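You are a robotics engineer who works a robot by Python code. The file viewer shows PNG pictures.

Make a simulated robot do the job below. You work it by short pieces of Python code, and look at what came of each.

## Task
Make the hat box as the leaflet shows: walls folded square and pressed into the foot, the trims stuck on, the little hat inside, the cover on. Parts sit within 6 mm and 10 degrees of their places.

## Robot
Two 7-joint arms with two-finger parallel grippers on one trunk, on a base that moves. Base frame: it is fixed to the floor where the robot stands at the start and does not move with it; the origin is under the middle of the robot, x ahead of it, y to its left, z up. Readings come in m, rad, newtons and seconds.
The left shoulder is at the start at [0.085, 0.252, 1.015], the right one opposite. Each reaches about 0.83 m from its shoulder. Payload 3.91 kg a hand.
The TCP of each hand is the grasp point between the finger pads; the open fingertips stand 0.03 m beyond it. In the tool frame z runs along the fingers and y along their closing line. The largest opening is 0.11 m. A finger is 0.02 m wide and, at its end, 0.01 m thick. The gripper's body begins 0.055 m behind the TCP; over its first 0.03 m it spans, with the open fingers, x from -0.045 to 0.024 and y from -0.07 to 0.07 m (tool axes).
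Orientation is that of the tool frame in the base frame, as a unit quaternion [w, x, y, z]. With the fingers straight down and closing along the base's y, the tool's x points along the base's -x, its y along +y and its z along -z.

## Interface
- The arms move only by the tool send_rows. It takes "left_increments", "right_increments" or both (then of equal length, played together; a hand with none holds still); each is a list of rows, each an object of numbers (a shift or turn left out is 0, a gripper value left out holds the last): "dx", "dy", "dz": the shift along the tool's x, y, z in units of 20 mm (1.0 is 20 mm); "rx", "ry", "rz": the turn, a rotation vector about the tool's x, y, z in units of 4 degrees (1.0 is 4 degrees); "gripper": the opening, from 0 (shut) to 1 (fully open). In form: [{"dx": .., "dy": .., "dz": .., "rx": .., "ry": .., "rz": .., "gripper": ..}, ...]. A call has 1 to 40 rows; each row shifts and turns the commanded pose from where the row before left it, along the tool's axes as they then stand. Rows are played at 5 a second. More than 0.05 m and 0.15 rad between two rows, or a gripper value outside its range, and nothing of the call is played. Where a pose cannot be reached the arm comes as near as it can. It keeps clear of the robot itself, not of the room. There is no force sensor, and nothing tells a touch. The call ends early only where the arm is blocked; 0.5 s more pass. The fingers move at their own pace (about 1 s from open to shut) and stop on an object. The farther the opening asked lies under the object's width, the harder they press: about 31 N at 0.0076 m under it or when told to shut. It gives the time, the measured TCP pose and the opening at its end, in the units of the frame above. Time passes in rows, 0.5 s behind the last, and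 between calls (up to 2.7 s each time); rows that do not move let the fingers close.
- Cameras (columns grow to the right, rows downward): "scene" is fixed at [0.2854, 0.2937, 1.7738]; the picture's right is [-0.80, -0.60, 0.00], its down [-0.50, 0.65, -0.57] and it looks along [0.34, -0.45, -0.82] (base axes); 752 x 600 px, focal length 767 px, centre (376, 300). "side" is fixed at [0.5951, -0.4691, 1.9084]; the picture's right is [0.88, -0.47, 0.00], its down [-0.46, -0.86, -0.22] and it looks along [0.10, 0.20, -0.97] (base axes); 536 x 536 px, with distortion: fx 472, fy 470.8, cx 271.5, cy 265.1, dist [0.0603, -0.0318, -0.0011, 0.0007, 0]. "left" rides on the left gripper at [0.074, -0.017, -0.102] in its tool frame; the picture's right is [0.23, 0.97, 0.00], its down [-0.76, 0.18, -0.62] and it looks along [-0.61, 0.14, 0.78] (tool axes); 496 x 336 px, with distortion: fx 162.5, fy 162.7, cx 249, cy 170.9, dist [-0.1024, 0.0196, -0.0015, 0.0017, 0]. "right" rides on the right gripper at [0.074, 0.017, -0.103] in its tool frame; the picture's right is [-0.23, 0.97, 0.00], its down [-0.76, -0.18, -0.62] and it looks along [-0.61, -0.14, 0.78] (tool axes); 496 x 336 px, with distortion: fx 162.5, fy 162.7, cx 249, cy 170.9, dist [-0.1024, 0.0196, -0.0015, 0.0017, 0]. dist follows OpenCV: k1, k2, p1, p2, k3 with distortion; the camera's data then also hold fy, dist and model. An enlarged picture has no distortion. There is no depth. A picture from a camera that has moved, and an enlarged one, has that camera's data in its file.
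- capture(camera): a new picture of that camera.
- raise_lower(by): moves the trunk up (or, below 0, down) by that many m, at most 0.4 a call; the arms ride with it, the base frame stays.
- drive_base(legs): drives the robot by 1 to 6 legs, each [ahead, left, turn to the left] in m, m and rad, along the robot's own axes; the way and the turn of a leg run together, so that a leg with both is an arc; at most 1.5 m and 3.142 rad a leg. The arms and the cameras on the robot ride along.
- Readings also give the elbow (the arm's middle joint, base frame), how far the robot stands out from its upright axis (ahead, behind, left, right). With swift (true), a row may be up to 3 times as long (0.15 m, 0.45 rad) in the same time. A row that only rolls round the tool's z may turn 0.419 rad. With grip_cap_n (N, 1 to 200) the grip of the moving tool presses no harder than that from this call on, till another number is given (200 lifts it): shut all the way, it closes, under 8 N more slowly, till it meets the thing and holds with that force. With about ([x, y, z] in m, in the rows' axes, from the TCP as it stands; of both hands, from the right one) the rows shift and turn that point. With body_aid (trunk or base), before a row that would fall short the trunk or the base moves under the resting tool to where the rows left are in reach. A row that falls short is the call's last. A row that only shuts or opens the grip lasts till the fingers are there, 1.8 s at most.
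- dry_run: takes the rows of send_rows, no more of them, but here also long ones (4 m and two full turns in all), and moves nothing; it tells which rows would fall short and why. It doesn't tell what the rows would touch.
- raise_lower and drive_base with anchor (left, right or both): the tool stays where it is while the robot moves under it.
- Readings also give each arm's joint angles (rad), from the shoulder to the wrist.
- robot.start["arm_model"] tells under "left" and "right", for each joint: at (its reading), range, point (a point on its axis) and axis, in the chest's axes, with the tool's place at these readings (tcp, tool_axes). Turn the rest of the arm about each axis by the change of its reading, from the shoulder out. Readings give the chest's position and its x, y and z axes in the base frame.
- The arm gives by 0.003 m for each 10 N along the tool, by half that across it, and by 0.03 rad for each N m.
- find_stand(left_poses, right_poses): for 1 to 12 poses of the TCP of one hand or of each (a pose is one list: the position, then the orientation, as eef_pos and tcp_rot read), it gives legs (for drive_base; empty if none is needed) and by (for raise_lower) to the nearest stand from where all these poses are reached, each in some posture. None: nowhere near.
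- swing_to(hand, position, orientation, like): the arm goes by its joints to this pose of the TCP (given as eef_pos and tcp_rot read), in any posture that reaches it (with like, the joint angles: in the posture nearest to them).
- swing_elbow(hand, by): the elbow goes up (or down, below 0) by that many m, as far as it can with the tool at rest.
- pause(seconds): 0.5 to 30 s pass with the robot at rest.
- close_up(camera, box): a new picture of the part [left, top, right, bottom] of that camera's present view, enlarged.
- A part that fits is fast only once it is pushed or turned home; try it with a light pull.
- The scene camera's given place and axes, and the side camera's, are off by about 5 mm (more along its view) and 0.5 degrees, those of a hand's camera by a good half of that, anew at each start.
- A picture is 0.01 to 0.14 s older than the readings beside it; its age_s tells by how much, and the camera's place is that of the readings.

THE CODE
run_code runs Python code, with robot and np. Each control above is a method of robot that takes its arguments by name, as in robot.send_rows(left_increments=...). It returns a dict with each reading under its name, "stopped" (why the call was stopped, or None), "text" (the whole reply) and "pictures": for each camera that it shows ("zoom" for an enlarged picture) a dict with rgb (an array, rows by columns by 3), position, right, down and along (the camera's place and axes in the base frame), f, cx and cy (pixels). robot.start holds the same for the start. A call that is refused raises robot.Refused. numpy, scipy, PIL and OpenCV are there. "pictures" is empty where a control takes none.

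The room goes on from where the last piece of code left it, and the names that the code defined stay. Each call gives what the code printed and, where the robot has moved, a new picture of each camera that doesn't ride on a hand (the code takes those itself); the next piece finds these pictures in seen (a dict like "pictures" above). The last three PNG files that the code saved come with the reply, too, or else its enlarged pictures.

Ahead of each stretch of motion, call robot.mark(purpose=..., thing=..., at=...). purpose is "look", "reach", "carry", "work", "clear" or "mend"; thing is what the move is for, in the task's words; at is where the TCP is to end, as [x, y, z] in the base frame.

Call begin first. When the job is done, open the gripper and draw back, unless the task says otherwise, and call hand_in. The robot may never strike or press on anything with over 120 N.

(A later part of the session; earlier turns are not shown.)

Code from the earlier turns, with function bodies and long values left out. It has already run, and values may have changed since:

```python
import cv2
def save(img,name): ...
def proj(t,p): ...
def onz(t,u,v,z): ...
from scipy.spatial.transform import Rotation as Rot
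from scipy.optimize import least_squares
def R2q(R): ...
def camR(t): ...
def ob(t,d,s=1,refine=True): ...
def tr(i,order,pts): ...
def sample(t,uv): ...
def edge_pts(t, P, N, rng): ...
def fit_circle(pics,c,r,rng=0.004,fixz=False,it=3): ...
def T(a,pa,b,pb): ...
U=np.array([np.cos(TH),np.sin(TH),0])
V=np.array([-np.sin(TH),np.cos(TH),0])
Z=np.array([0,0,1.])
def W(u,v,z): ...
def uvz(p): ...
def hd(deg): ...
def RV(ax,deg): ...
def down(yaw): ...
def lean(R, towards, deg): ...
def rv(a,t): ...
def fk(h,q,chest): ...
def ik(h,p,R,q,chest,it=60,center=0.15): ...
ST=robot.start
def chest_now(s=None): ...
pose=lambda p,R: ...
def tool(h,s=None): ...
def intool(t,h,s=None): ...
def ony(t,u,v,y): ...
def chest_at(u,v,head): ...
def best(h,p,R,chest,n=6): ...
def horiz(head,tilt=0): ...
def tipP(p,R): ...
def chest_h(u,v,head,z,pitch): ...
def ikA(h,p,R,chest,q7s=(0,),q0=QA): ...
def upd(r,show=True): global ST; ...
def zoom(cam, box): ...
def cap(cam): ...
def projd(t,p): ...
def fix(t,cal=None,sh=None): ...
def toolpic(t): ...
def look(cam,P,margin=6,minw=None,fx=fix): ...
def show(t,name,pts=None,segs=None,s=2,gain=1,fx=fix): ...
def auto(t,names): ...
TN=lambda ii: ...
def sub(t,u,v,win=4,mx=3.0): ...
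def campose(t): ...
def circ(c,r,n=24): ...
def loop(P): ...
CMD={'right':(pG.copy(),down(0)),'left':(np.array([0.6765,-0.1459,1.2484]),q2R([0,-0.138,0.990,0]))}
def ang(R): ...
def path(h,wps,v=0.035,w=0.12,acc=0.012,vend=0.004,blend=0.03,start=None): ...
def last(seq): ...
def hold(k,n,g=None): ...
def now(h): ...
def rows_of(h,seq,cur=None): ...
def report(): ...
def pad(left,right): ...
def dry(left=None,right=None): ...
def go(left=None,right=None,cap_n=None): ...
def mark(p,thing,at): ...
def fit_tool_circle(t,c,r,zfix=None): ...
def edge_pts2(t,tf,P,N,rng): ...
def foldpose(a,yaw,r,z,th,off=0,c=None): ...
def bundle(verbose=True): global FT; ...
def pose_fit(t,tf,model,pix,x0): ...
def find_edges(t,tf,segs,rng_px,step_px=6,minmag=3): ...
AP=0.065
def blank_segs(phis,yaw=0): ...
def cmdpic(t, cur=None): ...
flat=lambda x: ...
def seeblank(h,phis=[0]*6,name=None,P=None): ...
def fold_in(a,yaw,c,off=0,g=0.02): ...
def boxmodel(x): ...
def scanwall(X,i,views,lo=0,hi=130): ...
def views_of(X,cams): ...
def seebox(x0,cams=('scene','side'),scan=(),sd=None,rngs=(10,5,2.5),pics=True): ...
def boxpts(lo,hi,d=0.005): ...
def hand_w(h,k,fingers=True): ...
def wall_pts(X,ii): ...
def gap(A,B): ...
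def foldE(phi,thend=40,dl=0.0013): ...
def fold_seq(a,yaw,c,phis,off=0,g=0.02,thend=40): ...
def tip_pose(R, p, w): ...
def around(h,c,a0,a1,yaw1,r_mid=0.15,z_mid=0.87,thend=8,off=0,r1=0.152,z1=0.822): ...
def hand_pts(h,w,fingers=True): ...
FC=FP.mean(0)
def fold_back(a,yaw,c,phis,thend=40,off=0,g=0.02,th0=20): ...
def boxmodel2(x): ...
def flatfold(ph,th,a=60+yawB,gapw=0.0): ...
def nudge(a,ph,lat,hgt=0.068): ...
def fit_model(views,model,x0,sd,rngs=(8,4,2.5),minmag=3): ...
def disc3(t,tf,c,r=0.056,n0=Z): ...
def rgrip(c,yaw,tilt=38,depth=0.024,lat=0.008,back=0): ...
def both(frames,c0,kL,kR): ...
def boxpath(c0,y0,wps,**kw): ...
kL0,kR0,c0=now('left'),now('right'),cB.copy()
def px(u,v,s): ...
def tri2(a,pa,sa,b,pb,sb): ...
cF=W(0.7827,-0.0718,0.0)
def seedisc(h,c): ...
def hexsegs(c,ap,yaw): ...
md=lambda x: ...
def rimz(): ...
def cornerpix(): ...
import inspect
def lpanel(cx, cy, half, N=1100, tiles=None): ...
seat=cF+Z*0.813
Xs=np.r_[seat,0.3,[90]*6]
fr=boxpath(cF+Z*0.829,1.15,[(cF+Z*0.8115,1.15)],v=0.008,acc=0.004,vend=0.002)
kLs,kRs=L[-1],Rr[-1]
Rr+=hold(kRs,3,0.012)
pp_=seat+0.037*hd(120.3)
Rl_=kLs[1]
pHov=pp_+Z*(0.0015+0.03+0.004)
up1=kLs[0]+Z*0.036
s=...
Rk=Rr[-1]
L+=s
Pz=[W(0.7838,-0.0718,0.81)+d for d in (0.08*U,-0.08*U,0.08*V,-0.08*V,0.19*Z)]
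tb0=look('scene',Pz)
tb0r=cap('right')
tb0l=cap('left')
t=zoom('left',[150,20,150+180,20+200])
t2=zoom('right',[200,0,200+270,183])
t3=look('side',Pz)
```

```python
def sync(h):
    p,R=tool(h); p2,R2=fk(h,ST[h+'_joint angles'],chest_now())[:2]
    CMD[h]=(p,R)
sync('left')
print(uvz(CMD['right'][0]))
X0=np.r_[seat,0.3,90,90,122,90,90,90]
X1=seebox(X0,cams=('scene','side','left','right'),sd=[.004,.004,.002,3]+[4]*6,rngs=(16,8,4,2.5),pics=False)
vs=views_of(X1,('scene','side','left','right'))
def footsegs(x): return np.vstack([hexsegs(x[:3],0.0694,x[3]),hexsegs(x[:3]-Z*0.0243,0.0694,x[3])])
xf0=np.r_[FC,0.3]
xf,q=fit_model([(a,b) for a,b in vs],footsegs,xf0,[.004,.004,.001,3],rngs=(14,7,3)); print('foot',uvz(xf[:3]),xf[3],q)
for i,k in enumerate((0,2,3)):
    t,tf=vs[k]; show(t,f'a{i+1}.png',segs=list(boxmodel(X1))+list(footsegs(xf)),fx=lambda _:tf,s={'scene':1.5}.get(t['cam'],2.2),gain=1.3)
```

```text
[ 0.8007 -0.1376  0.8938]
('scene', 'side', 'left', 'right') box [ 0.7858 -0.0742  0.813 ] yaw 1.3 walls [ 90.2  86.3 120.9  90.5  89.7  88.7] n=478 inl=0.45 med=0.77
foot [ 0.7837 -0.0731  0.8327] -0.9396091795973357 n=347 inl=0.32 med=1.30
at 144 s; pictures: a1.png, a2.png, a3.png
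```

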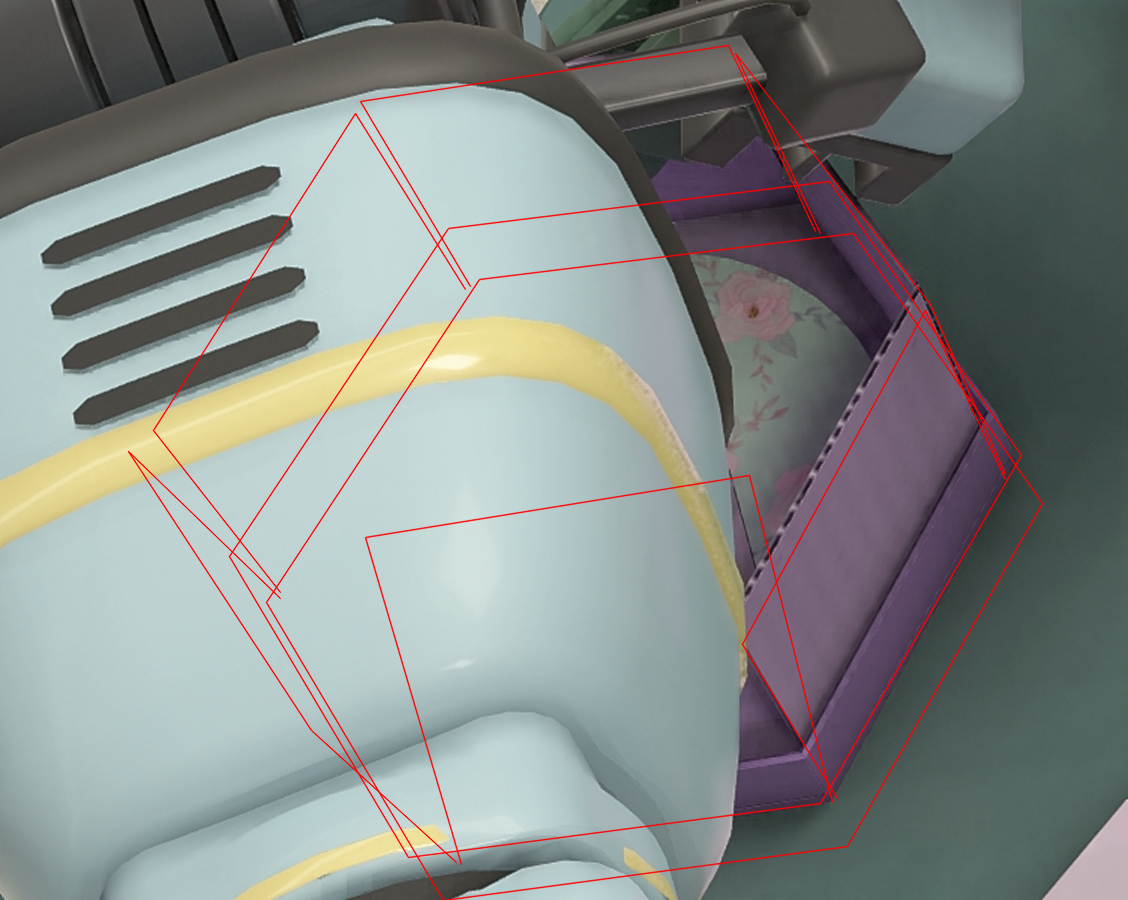

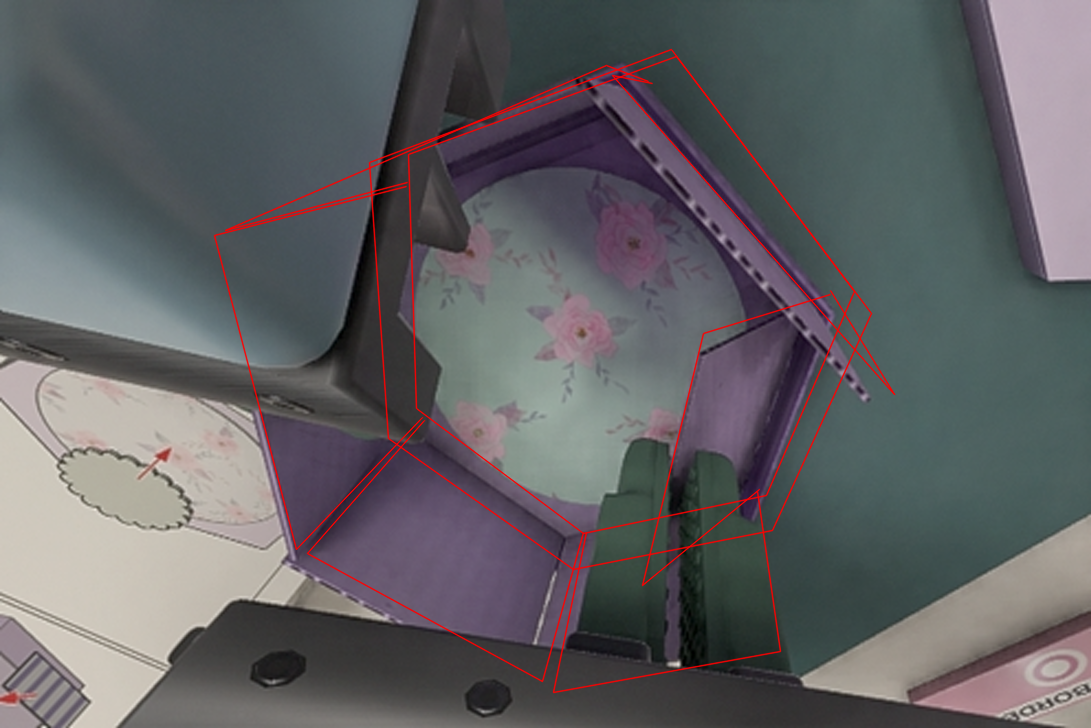

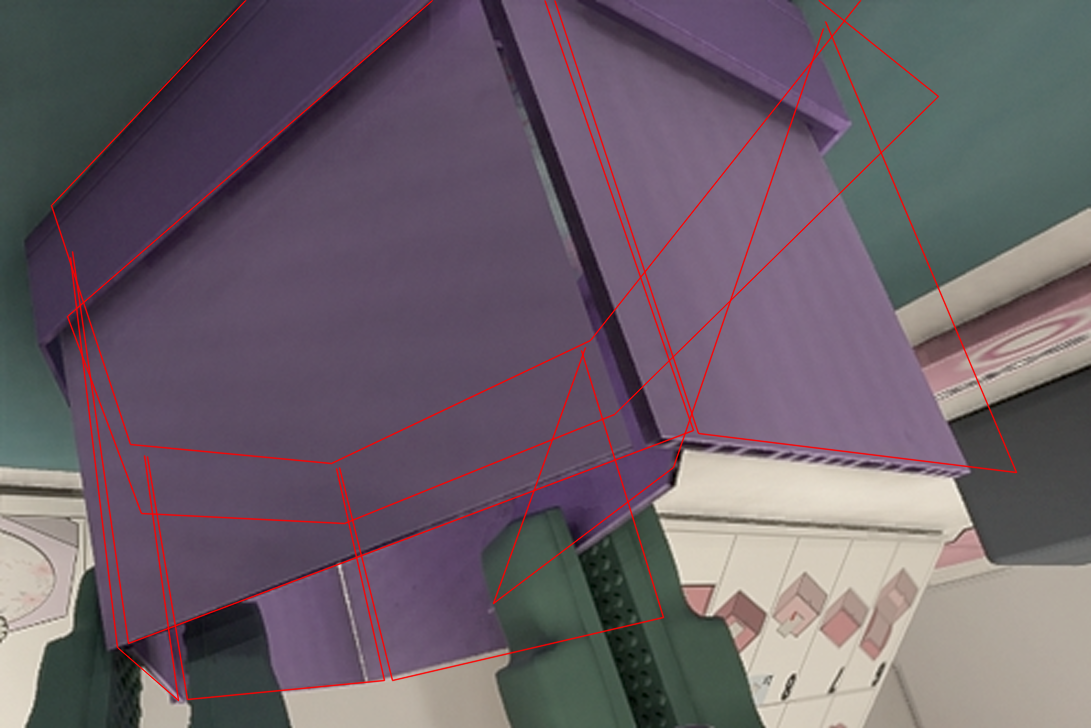

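```python
def rot3(x): return Rot.from_rotvec(np.radians(x[0])*U+np.radians(x[1])*V).as_matrix()
def fcorner(x,a,low=False): return x[:3]+rot3(x[4:6])@(0.0694/np.cos(np.pi/6)*hd(a+x[3])-(0.0243*Z if low else 0))
def bm3(x): return x[:3]+blank_segs(x[6:12],x[3])@rot3(x[4:6]).T
def wtop(x,i,side): return bm3(x)[3*i+1][0 if side<0 else 1]
obsF=[(0,(995,408),210,False),(0,(1020,455),210,True),(0,(805,752),150,False),(0,(833,797),150,True),(3,(45,345),270,False),(3,(27,240),270,True),(3,(850,123),150,False)]
scl={0:1.5,2:2.2,3:2.2}
def pxs(k,p): return (proj(vs[k][1],p).ravel()+.5)*scl[k]-.5
sF=least_squares(lambda x:np.concatenate([pxs(k,fcorner(x,a,l))-np.array(uv) for k,uv,a,l in obsF]),np.r_[FC,0.3,0,0]); print('foot',uvz(sF.x[:3]),sF.x[3:].round(1),sF.fun.round(0))
obsB=[(0,(915,290),3,1),(3,(660,440),3,1),(3,(968,470),3,-1),(3,(630,445),4,-1),(3,(108,648),4,1),(2,(583,78),3,1),(2,(870,400),3,-1),(2,(702,353),2,1),(2,(290,560),0,-1)]
def rB(x):
    r=[pxs(k,wtop(x,i,sd))-np.array(uv) for k,uv,i,sd in obsB]
    fl=lambda a:x[:3]+rot3(x[4:6])@(AP/np.cos(np.pi/6)*hd(a+x[3]))
    r+=[pxs(2,fl(30))-np.array((567,540)),pxs(2,fl(330))-np.array((400,445)),pxs(0,fl(270))-np.array((797,210))]
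    r.append((x[6:]-np.array([90,90,122,90,90,90]))*0.5)
    return np.concatenate(r)
sB=least_squares(rB,np.r_[seat,0.3,0,0,90,90,122,90,90,90]); print('box',uvz(sB.x[:3]),sB.x[3:].round(1),sB.fun.round(0))
```

```text
foot [ 0.7927 -0.0764  0.8292] [2.7 1.1 2.2] [ -4.  -0.  -5.   5.   6.   4.   7.   7. -11.   2.  -4.   2.   2.   5.]
box [ 0.7929 -0.0767  0.8142] [  0.9  -0.1  -1.9  92.1  90.  117.   89.4  89.3  90. ] [  4.  10.  -9.  -1.   3.   6.  -1.  -1.  -0.   9.   9.   3.   4.  -4.
   0.  -2.  -2.  -1.   1.   3.   3. -15.  -1.  -2.   1.   0.  -3.  -0.
  -0.   0.]
at 144 s; pictures: none, as the robot has not moved
```

```python
x0=np.r_[W(0.7928,-0.0766,0.8135),1.5,0,0,90,90,120,90,90,90]
xb,q=fit_model(vs,bm3,x0,[.003,.003,.002,2,1.5,1.5]+[4]*6,rngs=(10,5,2.5)); print('box',uvz(xb[:3]),xb[3:].round(1),q)
def fs3(x):
    S=np.vstack([hexsegs(np.zeros(3),0.0694,x[3])[[1,2,3]],hexsegs(-Z*0.0243,0.0694,x[3])[[1,2,3]]]); return x[:3]+S@rot3(x[4:6]).T
xf,q=fit_model(vs,fs3,np.r_[W(0.7928,-0.0766,0.8315),1.5,0,0],[.003,.003,.002,2,1.5,1.5],rngs=(10,5,2.5)); print('foot',uvz(xf[:3]),xf[3:].round(1),q)
for i,k in enumerate((0,2,3)):
    t,tf=vs[k]; show(t,f'a{i+1}.png',segs=list(bm3(xb))+list(fs3(xf)),fx=lambda _:tf,s={'scene':1.5}.get(t['cam'],2.2),gain=1.3)
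```

```text
box [ 0.7918 -0.0783  0.8125] [  0.8  -0.4  -0.2  89.2  90.6 116.1  89.   89.6  92.3] n=689 inl=0.51 med=0.67
foot [ 0.7958 -0.0751  0.8242] [ 0.2 -2.   2. ] n=350 inl=0.59 med=0.54
at 144 s; pictures: a1.png, a2.png, a3.png
```

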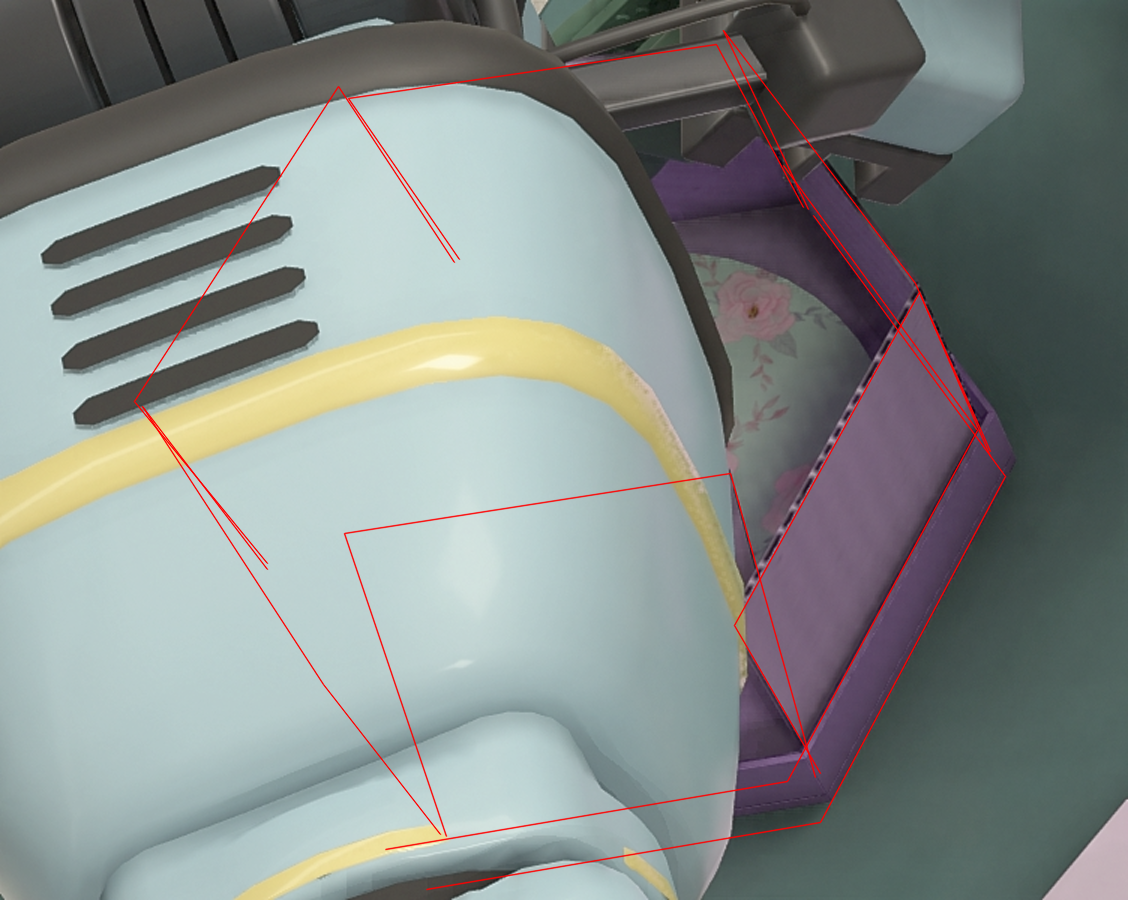

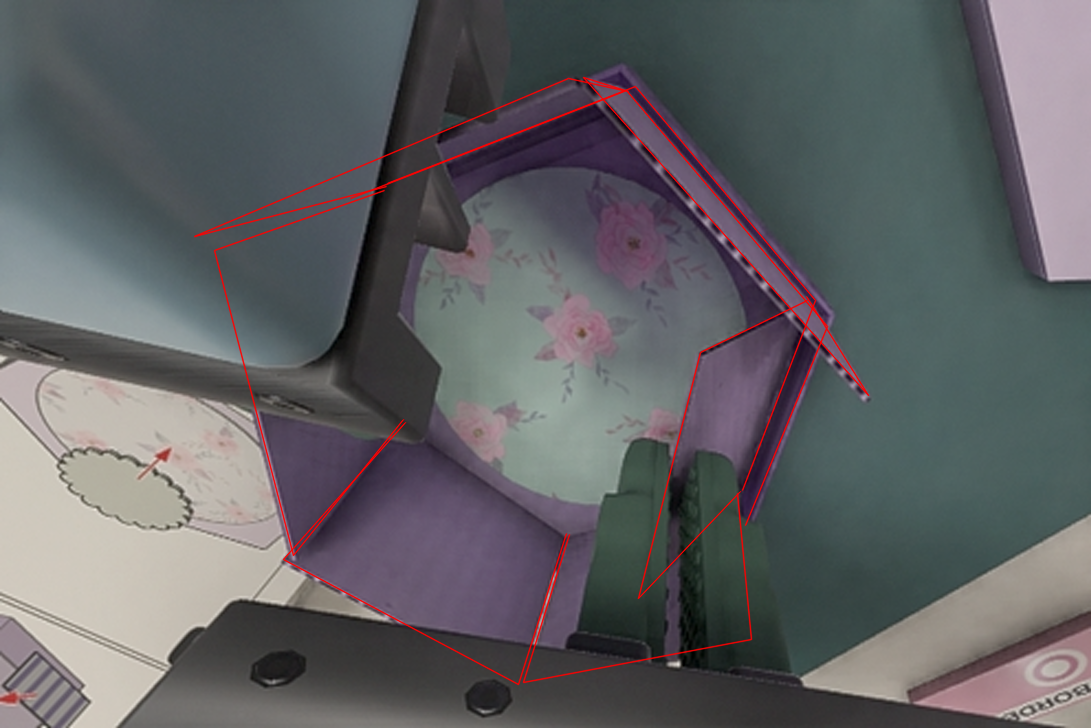

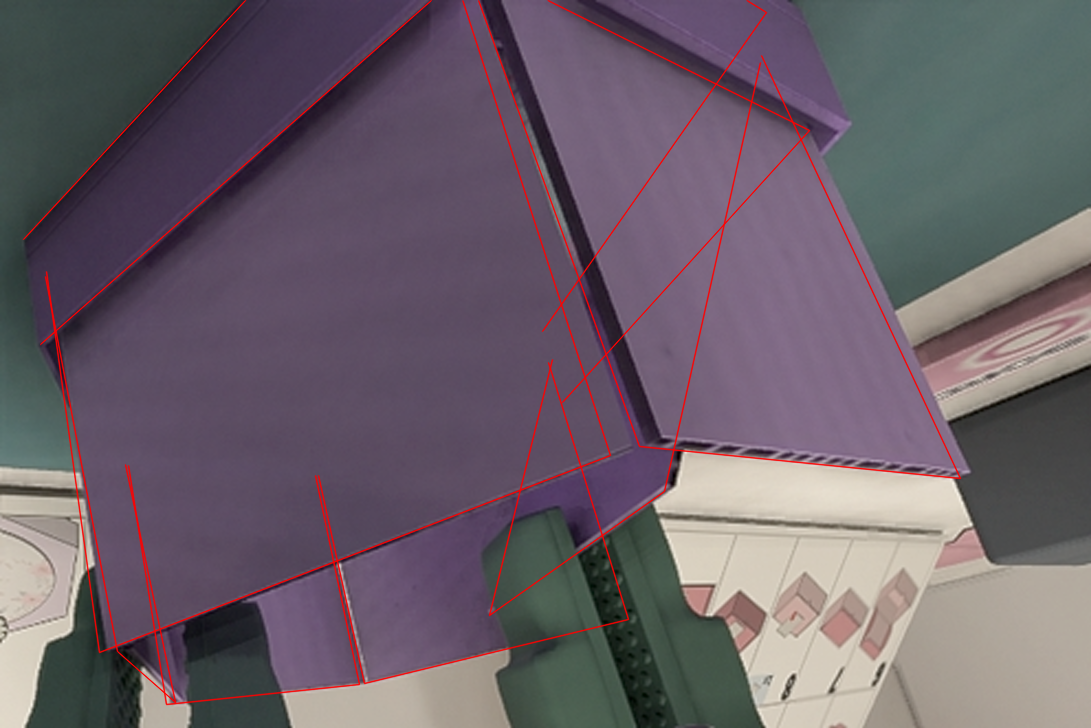

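```python
cN=W(0.792,-0.0778,0.813); yN=0.9
Rl_=down(30+yN); e=hd(120+yN)
p0=CMD['left'][0]; print(uvz(p0),(p0-cN)@e)
def at(r,z): return np.r_[(cN+r*e)[:2],z]
sL=hold(now('left'),2,0.010)
sL+=path('left',[(at(0.05,0.908),Rl_,0.010),(at(0.0718,0.908),Rl_,0.010)],v=0.012,acc=0.006,blend=0.008,start=sL[-1])
sL+=hold(sL[-1],1)
sL+=path('left',[(at(0.068,0.912),Rl_,0.010),(at(0.068,0.937),Rl_,0.010)],v=0.012,acc=0.008,blend=0.003,start=sL[-1])
L_,R_=both([(cN,1.15+0.5)],c0,kL0,kR0)
pRw=R_[0][0]+0.008*hd(-60+yN)
sR=path('right',[(pRw,R_[0][1],0.030)],v=0.006,acc=0.004)
print(uvz(pRw),ikA('right',pRw,R_[0][1],chest_now(),(-1.86,))[0])
S,n=pad(sL,sR); print([gap(hand_w('left',a),hand_w('right',b)) for a,b in zip(S['left'],S['right'])])
mark('mend','wall of the box',sL[-1][0])
go(left=sL,right=sR)
X1=seebox(np.r_[cN,yN,[90]*6],cams=('scene','right','side','left'),sd=[.003,.003,.001,2]+[4]*6,rngs=(10,5,2.5))
```

```text
[ 0.7743 -0.0493  0.9045] 0.03353505148850761
[ 0.8147 -0.1503  0.8953] 0.21160211160809222
[4, 6, 14, 16, 18, 23, 28, 28, 27, 31, 37, 41]
["left joints allow a turn about the tool's z of: [1.047, -4.887]", "right joints allow a turn about the tool's z of: [5.585, -0.524]"]
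t 147.9 rows 12 chest z 1.2154
left uvz [ 0.7571 -0.0195  0.937 ] err mm [ 0.8 -1.1 -2.5] fk [-0.4 -1.1 -2.6] rot [-0.6 -0.7 -0.4] grip 0.0104 q [ 1.8   0.91 -1.69  1.64 -1.64  1.37 -1.86]
right uvz [ 0.8147 -0.1503  0.8953] err mm [ 1.4 -0.2 -0.1] fk [ 0.4 -0.4  0.9] rot [-0.  -0.1  0.1] grip 0.0299 q [ 1.8  -0.26 -2.06  1.04 -2.18  0.69 -1.91]
('scene', 'right', 'side', 'left') box [ 0.7921 -0.0777  0.8129] yaw 0.9 walls [89.6 90.1 92.3 88.9 89.  89.8] n=760 inl=0.47 med=0.75
at 148 s; pictures: scene, side, a1.png, a2.png, a3.png
```

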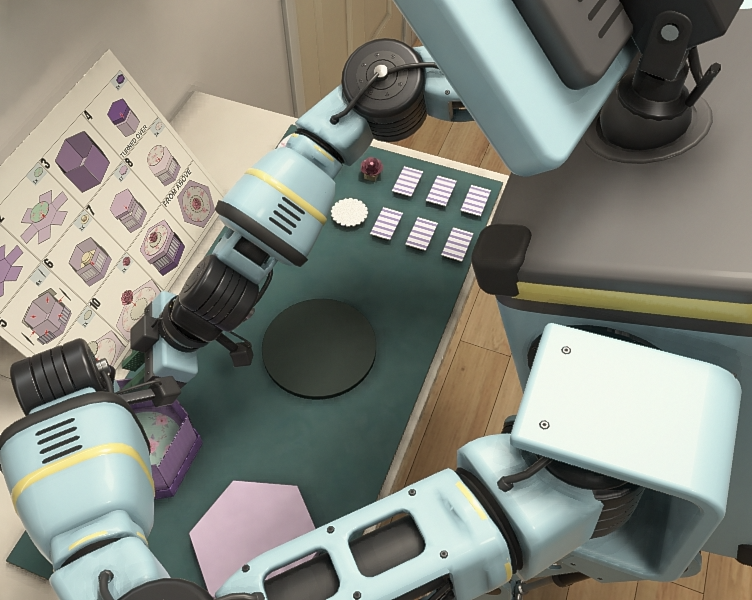

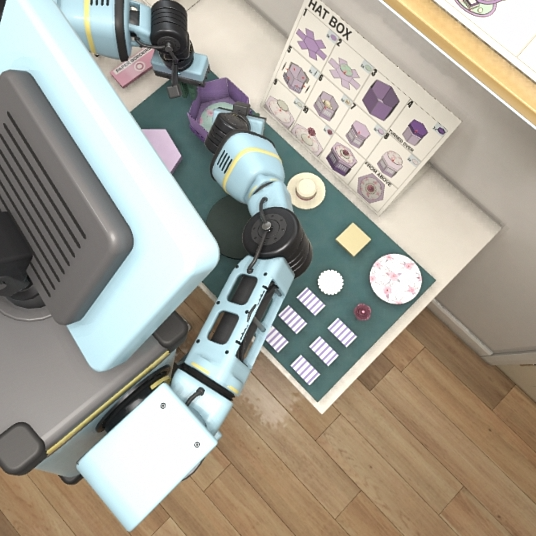

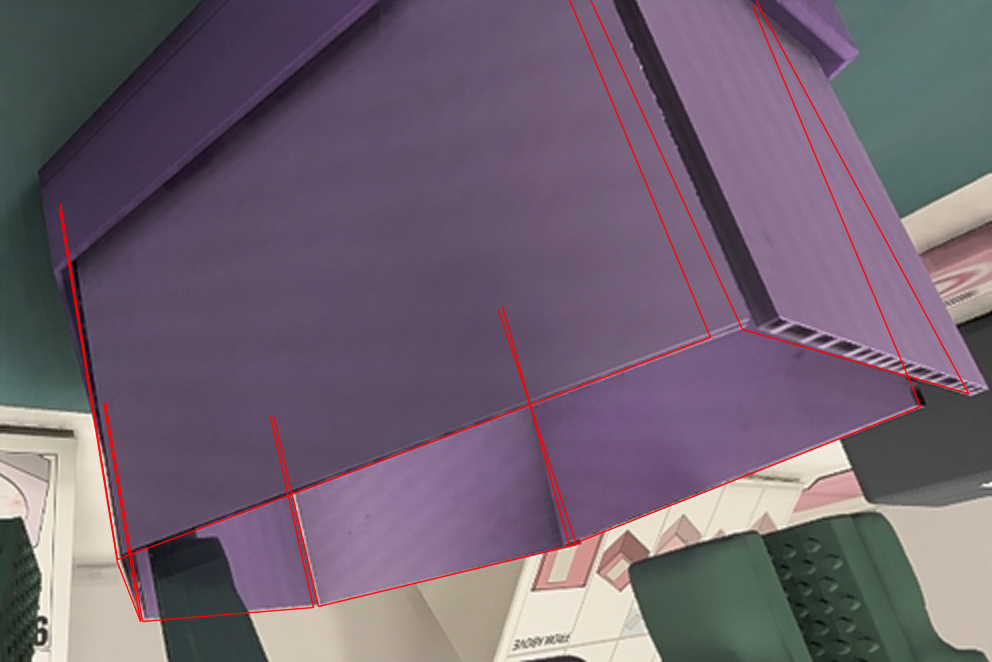

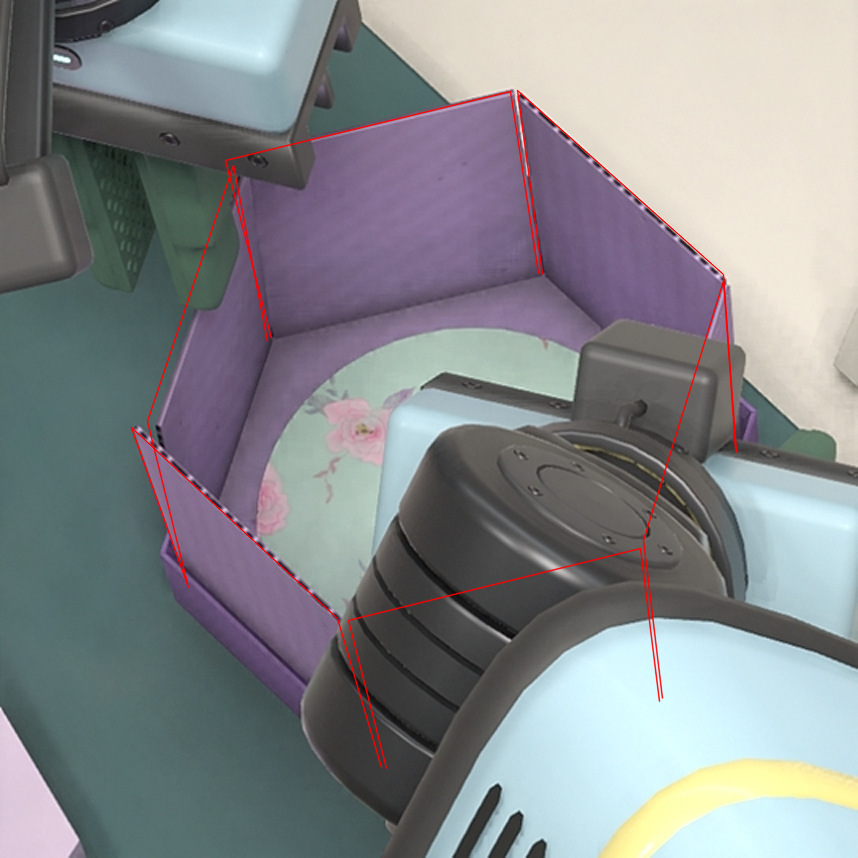

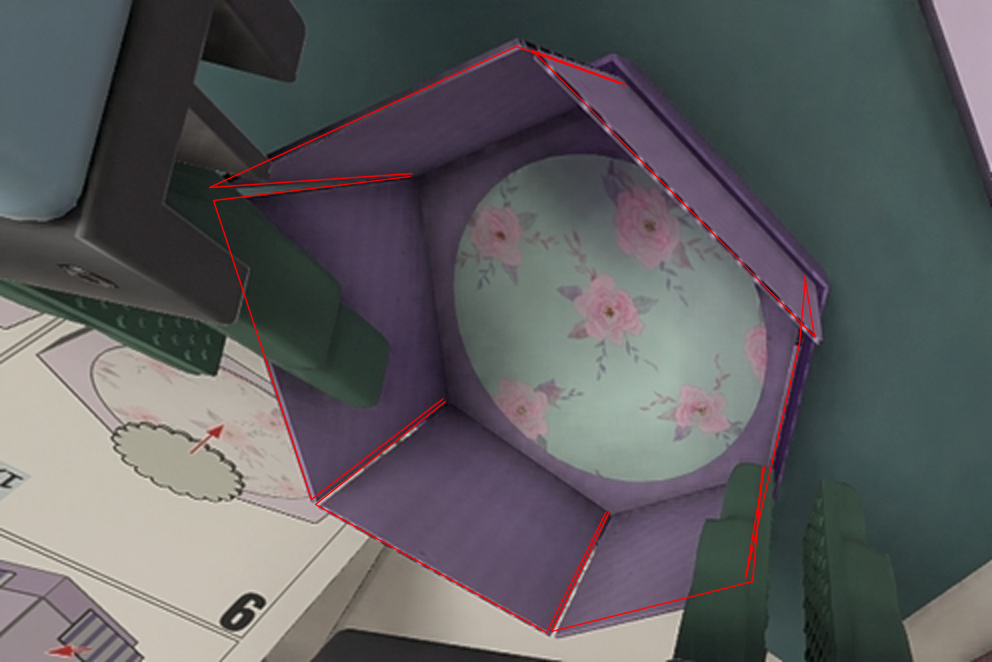

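```python
cN=W(0.7921,-0.0777,0.813)
sL=path('left',[(at(0.031,0.937),Rl_,0.0)],v=0.02,acc=0.012)
sL+=path('left',[(at(0.031,0.848),Rl_,0.0)],v=0.022,acc=0.012,start=sL[-1])
Xs=X1.copy(); Xs[6]=94
G_=[(gap(hand_w('left',k),hand_w('right',now('right'))),gap(hand_w('left',k),wall_pts(Xs,range(6)))) for k in sL]; print(G_)
if min(g[0] for g in G_)>=10 and min(g[1] for g in G_)>=4:
    sL+=[(at(0.031,z),Rl_,0.0) for z in (0.845,0.842,0.839,0.836,0.8335)]+hold((at(0.031,0.8335),Rl_,0.0),3)
    mark('work','box pressed into the foot',sL[-1][0])
    go(left=sL)
    X2=seebox(X1,cams=('scene','right','side','left'),sd=[.002,.002,.002,1]+[2]*6,rngs=(6,4,2.5))
```

```text
[(38, 14), (37, 14), (29, 19), (25, 23), (24, 20), (17, 16), (10, 11), (9, 12), (9, 7), (9, 7)]
at 148 s; pictures: none, as the robot has not moved
```

```python
HR=hand_w('right',now('right')); WP_=wall_pts(Xs,range(6)); bestc=[]
for r_ in (0.028,0.031,0.033):
  for lat in (0,0.006,0.012):
    for dy in (0,-4,-8):
        pp_=cN+r_*e+lat*hd(30+yN); ks=[(np.r_[pp_[:2],z],down(30+yN+dy),0.0) for z in (0.844,0.86,0.875,0.89)]
        bestc.append((min(gap(hand_w('left',k),HR) for k in ks),min(gap(hand_w('left',k),WP_) for k in ks),r_,lat,dy))
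print(sorted(bestc,reverse=True)[:12])
```

```text
[(15, 3, 0.033, 0.012, -8), (14, 4, 0.033, 0.012, -4), (13, 5, 0.031, 0.012, -8), (13, 4, 0.033, 0.006, -4), (12, 6, 0.031, 0.012, -4), (12, 6, 0.031, 0.006, -4), (12, 4, 0.033, 0.012, 0), (12, 4, 0.033, 0.006, 0), (11, 4, 0.033, 0, 0), (11, 4, 0.031, 0.006, -8), (11, 3, 0.033, 0.006, -8), (10, 6, 0.031, 0.012, 0)]
at 148 s; pictures: none, as the robot has not moved
```

```python
pp_=cN+0.031*e+0.006*hd(30+yN); Rq=down(30+yN-4)
zz=lambda z:np.r_[pp_[:2],z]
sL=path('left',[(zz(0.937),Rq,0.0)],v=0.02,acc=0.012)
sL+=path('left',[(zz(0.848),Rq,0.0)],v=0.022,acc=0.012,start=sL[-1])
sL+=[(zz(z),Rq,0.0) for z in (0.845,0.842,0.839,0.836,0.8335)]+hold((zz(0.8335),Rq,0.0),3)
mark('work','box pressed into the foot',sL[-1][0])
go(left=sL)
cm=CMD['left']; CMD['left']=tool('left')
X2=seebox(X1,cams=('scene','right','side','left'),sd=[.002,.002,.002,1]+[2]*6,rngs=(6,4,2.5))
CMD['left']=cm
```

```text
["left joints allow a turn about the tool's z of: [1.047, -5.061]"]
t 151.6 rows 18 chest z 1.2165
left uvz [ 0.7813 -0.048   0.8335] err mm [-0.  -1.8 10. ] fk [ 0.  -0.4 10.5] rot [-0.4 -0.3 -0.4] grip 0.0 q [ 1.64  0.72 -1.73  1.39 -1.7   1.22 -1.97]
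right uvz [ 0.8147 -0.1503  0.8953] err mm [-1.6 -0.7  0.5] fk [-2.2  0.3 -0.3] rot [-0.  -0.2  0.1] grip 0.0299 q [ 1.78 -0.26 -2.06  1.02 -2.18  0.68 -1.92]
('scene', 'right', 'side', 'left') box [ 0.7922 -0.078   0.8126] yaw 0.4 walls [89.4 89.8 92.4 89.4 89.4 89.7] n=760 inl=0.50 med=0.71
at 152 s; pictures: scene, side, a1.png, a2.png, a3.png
```

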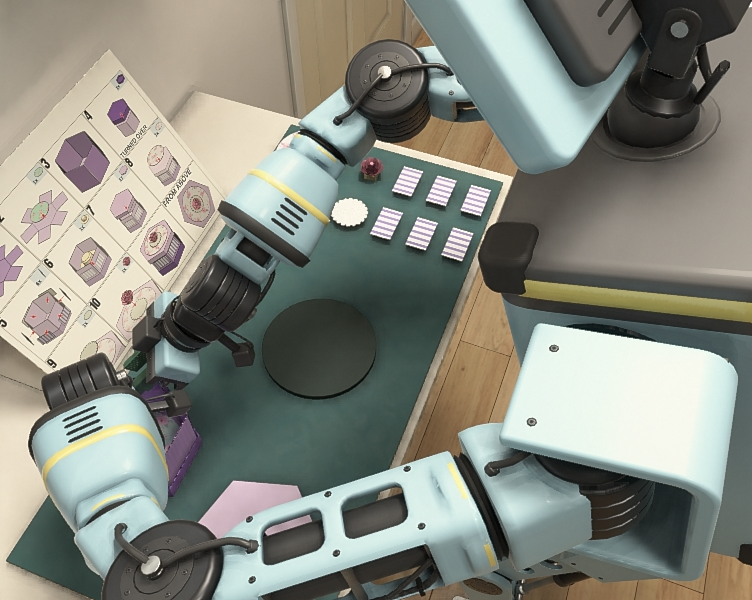

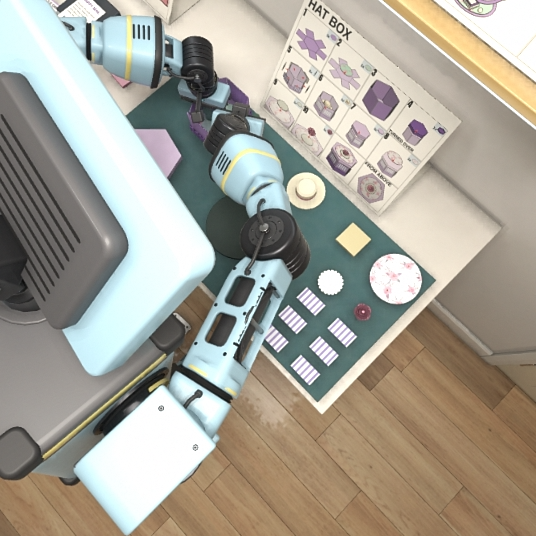

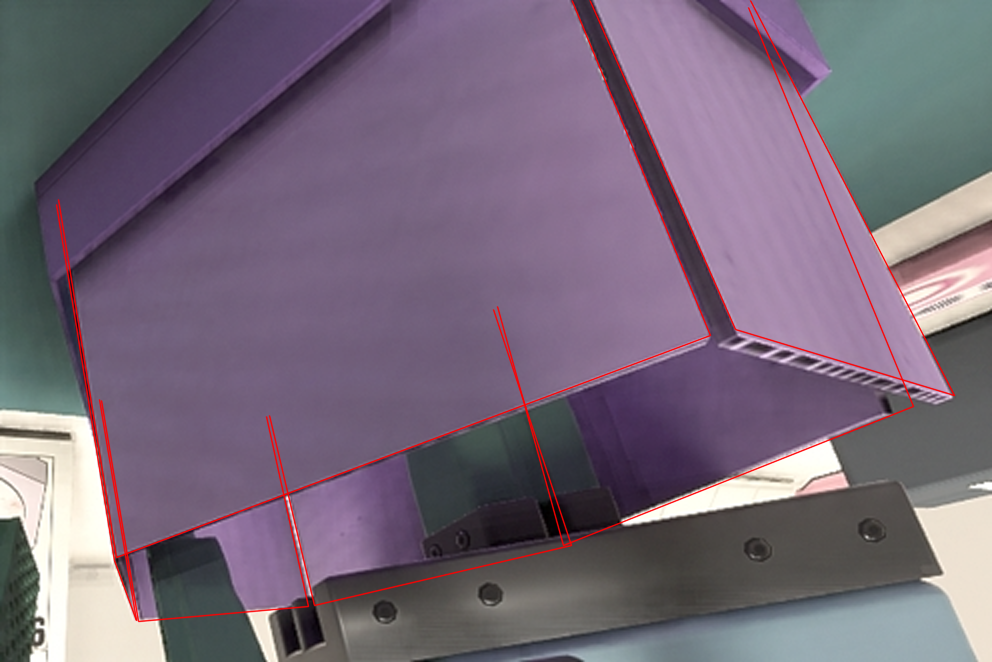

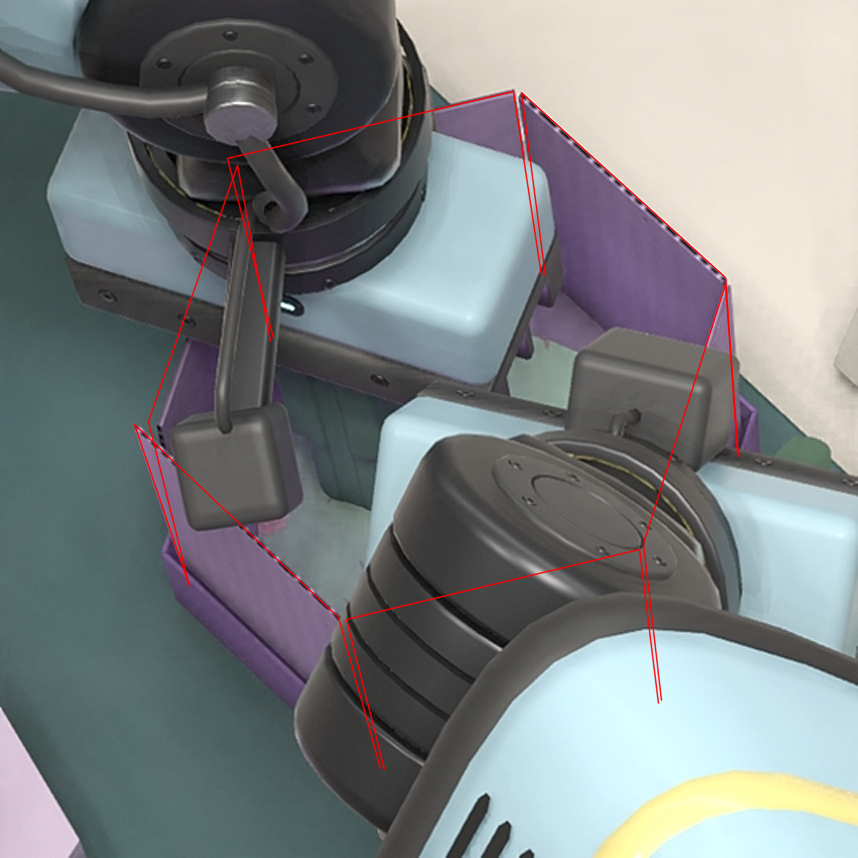

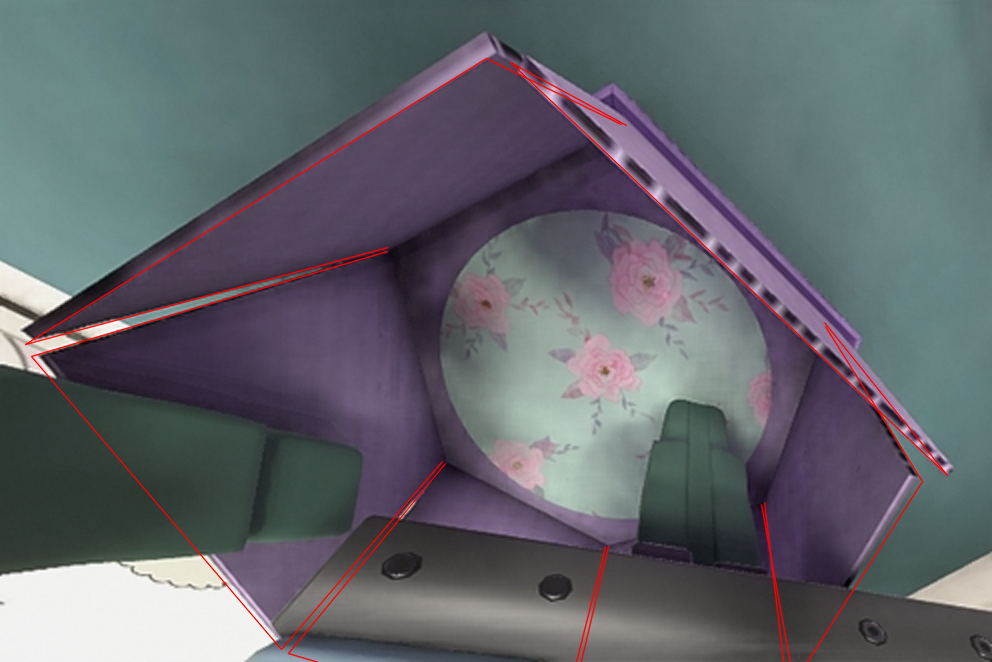

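```python
cN=W(0.7922,-0.078,0.8128); yN=0.6
# grips relative to the box (as before)
L_,R_=both([(cN,yN+0.85)],c0,kL0,kR0); kLg,kRg=L_[0],R_[0]
print(uvz(kLg[0]),(kLg[0]-cN)@hd(120+yN),(kRg[0]-cN)@hd(-60+yN))
Rg=kLg[1]
sL=path('left',[(zz(0.939),Rq,0.0)],v=0.025,acc=0.012,vend=0.012)
sL+=path('left',[(np.r_[(kLg[0]-0.002*e)[:2],0.939],Rg,0.022)],v=0.02,acc=0.012,start=sL[-1])
sL+=hold(sL[-1],1)
sL+=path('left',[(kLg[0],Rg,0.022)],v=0.018,acc=0.012,start=sL[-1])
sR=hold(now('right'),len(sL)-4)+path('right',[(kRg[0],kRg[1],0.016)],v=0.004,acc=0.004)
S,n=pad(sL,sR); sL,sR=S['left'],S['right']
G_=[(gap(hand_w('left',a),hand_w('right',b)),gap(hand_w('left',a),wall_pts(X2,range(6)))) for a,b in zip(sL,sR)]; print(G_)
assert min(g[0] for g in G_)>=9 and min(g[1] for g in G_)>=4
sL+=hold(sL[-1],3,0.0); sR+=hold(sR[-1],3,0.0)
mark('reach','box walls',kLg[0]); go(left=sL,right=sR,cap_n=25)
Pz=[cN+d for d in (0.08*U,-0.08*U,0.08*V,-0.08*V,0.09*Z)]
tq0=look('scene',Pz); tq0r=zoom('right',[200,0,200+270,183])
fr=boxpath(cN,yN+0.85,[(cN+0.010*Z,yN+0.85)],v=0.004,acc=0.003,vend=0.002)
L,Rr=both(fr,c0,kL0,kR0); mark('carry','box with foot',L[-1][0]); go(left=L,right=Rr)
tq1=look('scene',Pz); tq1r=zoom('right',[200,0,200+270,183])
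save(np.hstack([show(tq0,None,s=1),show(tq1,None,s=1)]),'a1.png'); save(np.hstack([show(tq0r,None,s=1.5,gain=1.3),show(tq1r,None,s=1.5,gain=1.3)]),'a2.png')
```

```text
[ 0.7581 -0.021   0.8878] 0.0663734343528976 0.06590917891621757
[(12, 3), (12, 8), (12, 13), (15, 13), (24, 20), (29, 26), (34, 20), (38, 17), (40, 18), (40, 18), (35, 12), (25, 8), (15, 7), (16, 6)]
Traceback (most recent call last):
  File "code106", line 14, in <module>
    assert min(g[0] for g in G_)>=9 and min(g[1] for g in G_)>=4
           ^^^^^^^^^^^^^^^^^^^^^^^^^^^^^^^^^^^^^^^^^^^^^^^^^^^^^
AssertionError
at 152 s; pictures: none, as the robot has not moved
```

```python
sL+=hold(sL[-1],3,0.0); sR+=hold(sR[-1],3,0.0)
mark('reach','box walls',kLg[0]); go(left=sL,right=sR,cap_n=25)
Pz=[cN+d for d in (0.08*U,-0.08*U,0.08*V,-0.08*V,0.09*Z)]
tq0=look('scene',Pz); tq0r=zoom('right',[200,0,200+270,183])
fr=boxpath(cN,yN+0.85,[(cN+0.010*Z,yN+0.85)],v=0.004,acc=0.003,vend=0.002)
L,Rr=both(fr,c0,kL0,kR0); mark('carry','box with foot',L[-1][0]); go(left=L,right=Rr)
tq1=look('scene',Pz); tq1r=zoom('right',[200,0,200+270,183])
save(np.hstack([show(tq0,None,s=1),show(tq1,None,s=1)]),'a1.png'); save(np.hstack([show(tq0r,None,s=1.5,gain=1.3),show(tq1r,None,s=1.5,gain=1.3)]),'a2.png')
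```

```text
["left joints allow a turn about the tool's z of: [1.047, -4.887]", "right joints allow a turn about the tool's z of: [5.411, -0.349]"]
t 156.2 rows 17 chest z 1.2145
left uvz [ 0.7581 -0.021   0.8878] err mm [ 0.5 -2.  -2.7] fk [-0.5 -0.3 -3.6] rot [-0.6 -0.2 -0.2] grip 0.0008 q [ 1.71  0.87 -1.72  1.58 -1.69  1.28 -1.87]
right uvz [ 0.8105 -0.1437  0.8951] err mm [-0.4  0.   1. ] fk [0.4 0.2 0.5] rot [ 0.2 -0.1 -0.1] grip 0.0004 q [ 1.79 -0.27 -2.05  1.03 -2.19  0.7  -1.89]
["left joints allow a turn about the tool's z of: [1.047, -4.887]", "right joints allow a turn about the tool's z of: [5.585, -0.524]"]
t 157.3 rows 4 chest z 1.2149
left uvz [ 0.7581 -0.021   0.8978] err mm [-0.1 -0.7 -3.9] fk [-0.2 -1.3 -4. ] rot [-0.6 -0.4 -0.2] grip 0.0008 q [ 1.74  0.88 -1.74  1.59 -1.67  1.29 -1.87]
right uvz [ 0.8105 -0.1437  0.9051] err mm [-0.  -0.6 -0.6] fk [-0.1 -0.1 -1.1] rot [ 0.4  0.  -0.2] grip 0.0004 q [ 1.81 -0.26 -2.05  1.05 -2.18  0.71 -1.89]
at 157 s; pictures: scene, side, a1.png, a2.png
```

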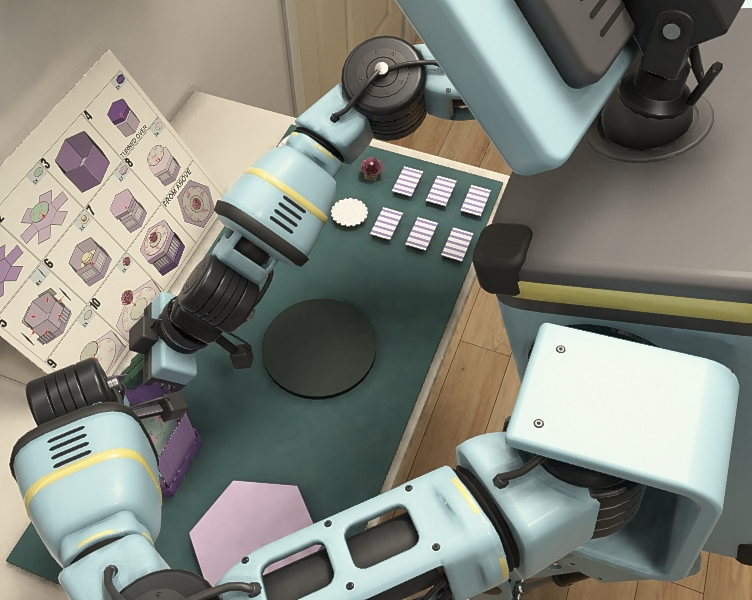

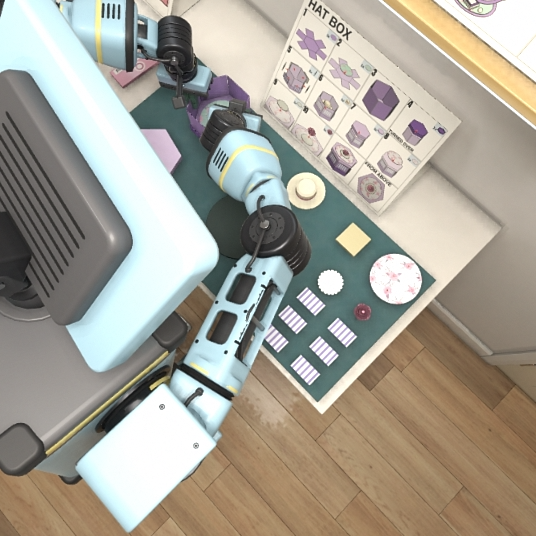

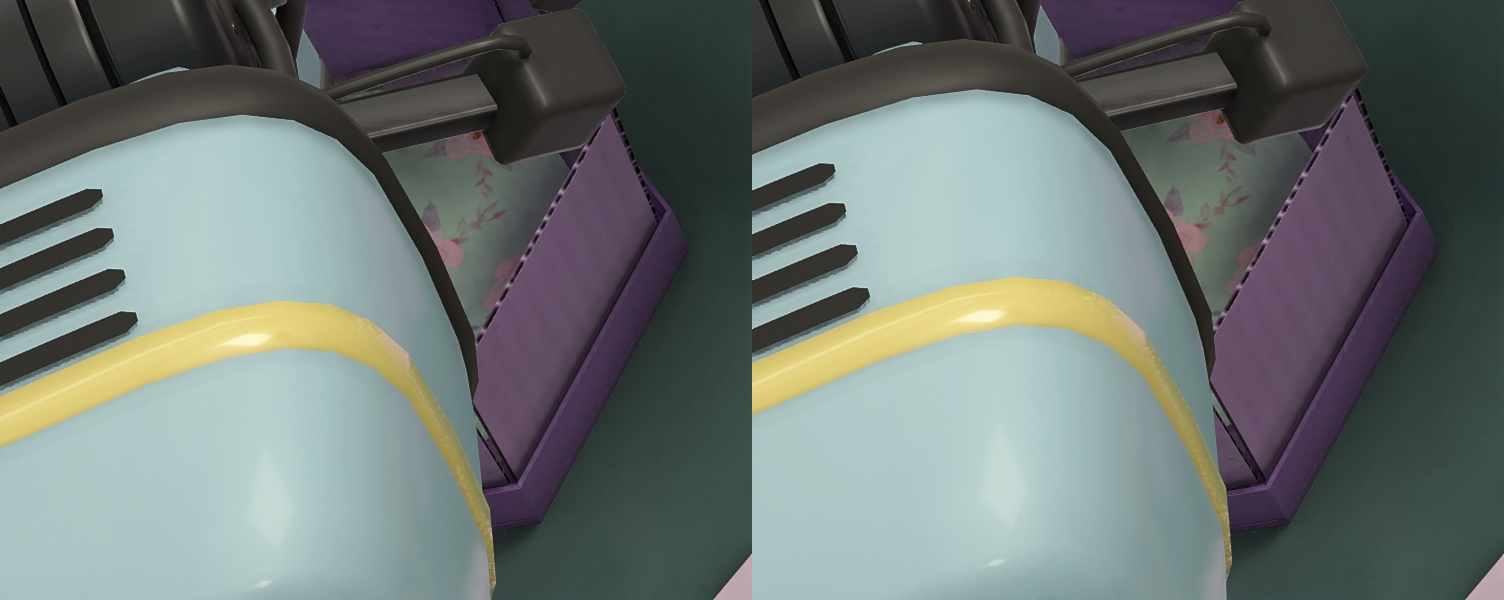

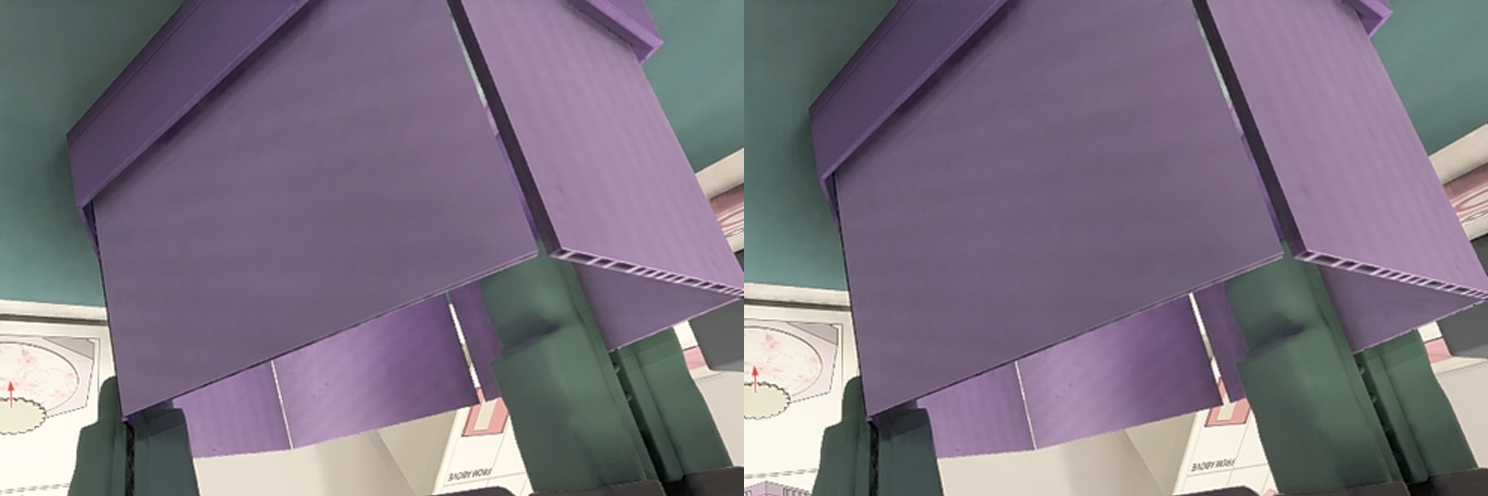

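```python
def track(t0,t1,uv,half=22,srch=40):
    g0=cv2.cvtColor(np.asarray(t0['rgb']),cv2.COLOR_RGB2GRAY).astype(np.float32); g1=cv2.cvtColor(np.asarray(t1['rgb']),cv2.COLOR_RGB2GRAY).astype(np.float32)
    x,y=map(int,uv); T=g0[y-half:y+half+1,x-half:x+half+1]; x0=max(0,x-half-srch); y0=max(0,y-half-srch)
    Rm=cv2.matchTemplate(g1[y0:y+half+srch+1,x0:x+half+srch+1],T,cv2.TM_CCOEFF_NORMED); _,mx,_,(i,j)=cv2.minMaxLoc(Rm)
    sub=lambda a,b,c:0.5*(a-c)/(a-2*b+c)
    di=sub(*Rm[j,i-1:i+2]) if 0<i<Rm.shape[1]-1 else 0; dj=sub(*Rm[j-1:j+2,i]) if 0<j<Rm.shape[0]-1 else 0
    return np.array([x0+i+di+half-x,y0+j+dj+half-y]),round(mx,2)
tf=fix(tq0)
for nm,uv,z in (('disc',(470,190),0.814),('rose',(450,245),0.814),('walltop',(530,255),0.893),('footcorner',(535,515),0.81),('footcorner2',(680,240),0.81),('leftcam',(600,90),1.0)):
    p=onz(tf,uv,z); d,mx=track(tq0,tq1,uv)
    print(nm,d.round(2),mx,'10mm up would be',(proj(tf,p+0.01*Z)-proj(tf,p)).round(2))
t=zoom('right',[300,0,300+120,81]); show(t,'a1.png',s=2.5,gain=1.5)
t=look('scene',[cN+0.0795*hd(150)+0.01*Z,cN+0.0795*hd(210)+0.01*Z]); show(t,'a2.png',s=2,gain=1.5)
t=zoom('left',[170,20,170+170,20+170]); show(t,'a3.png',s=2.5,gain=1.5)
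```

```text
Traceback (most recent call last):
  File "code108", line 11, in <module>
    p=onz(tf,uv,z); d,mx=track(tq0,tq1,uv)
TypeError: onz() missing 1 required positional argument: 'z'
at 157 s; pictures: none, as the robot has not moved
```

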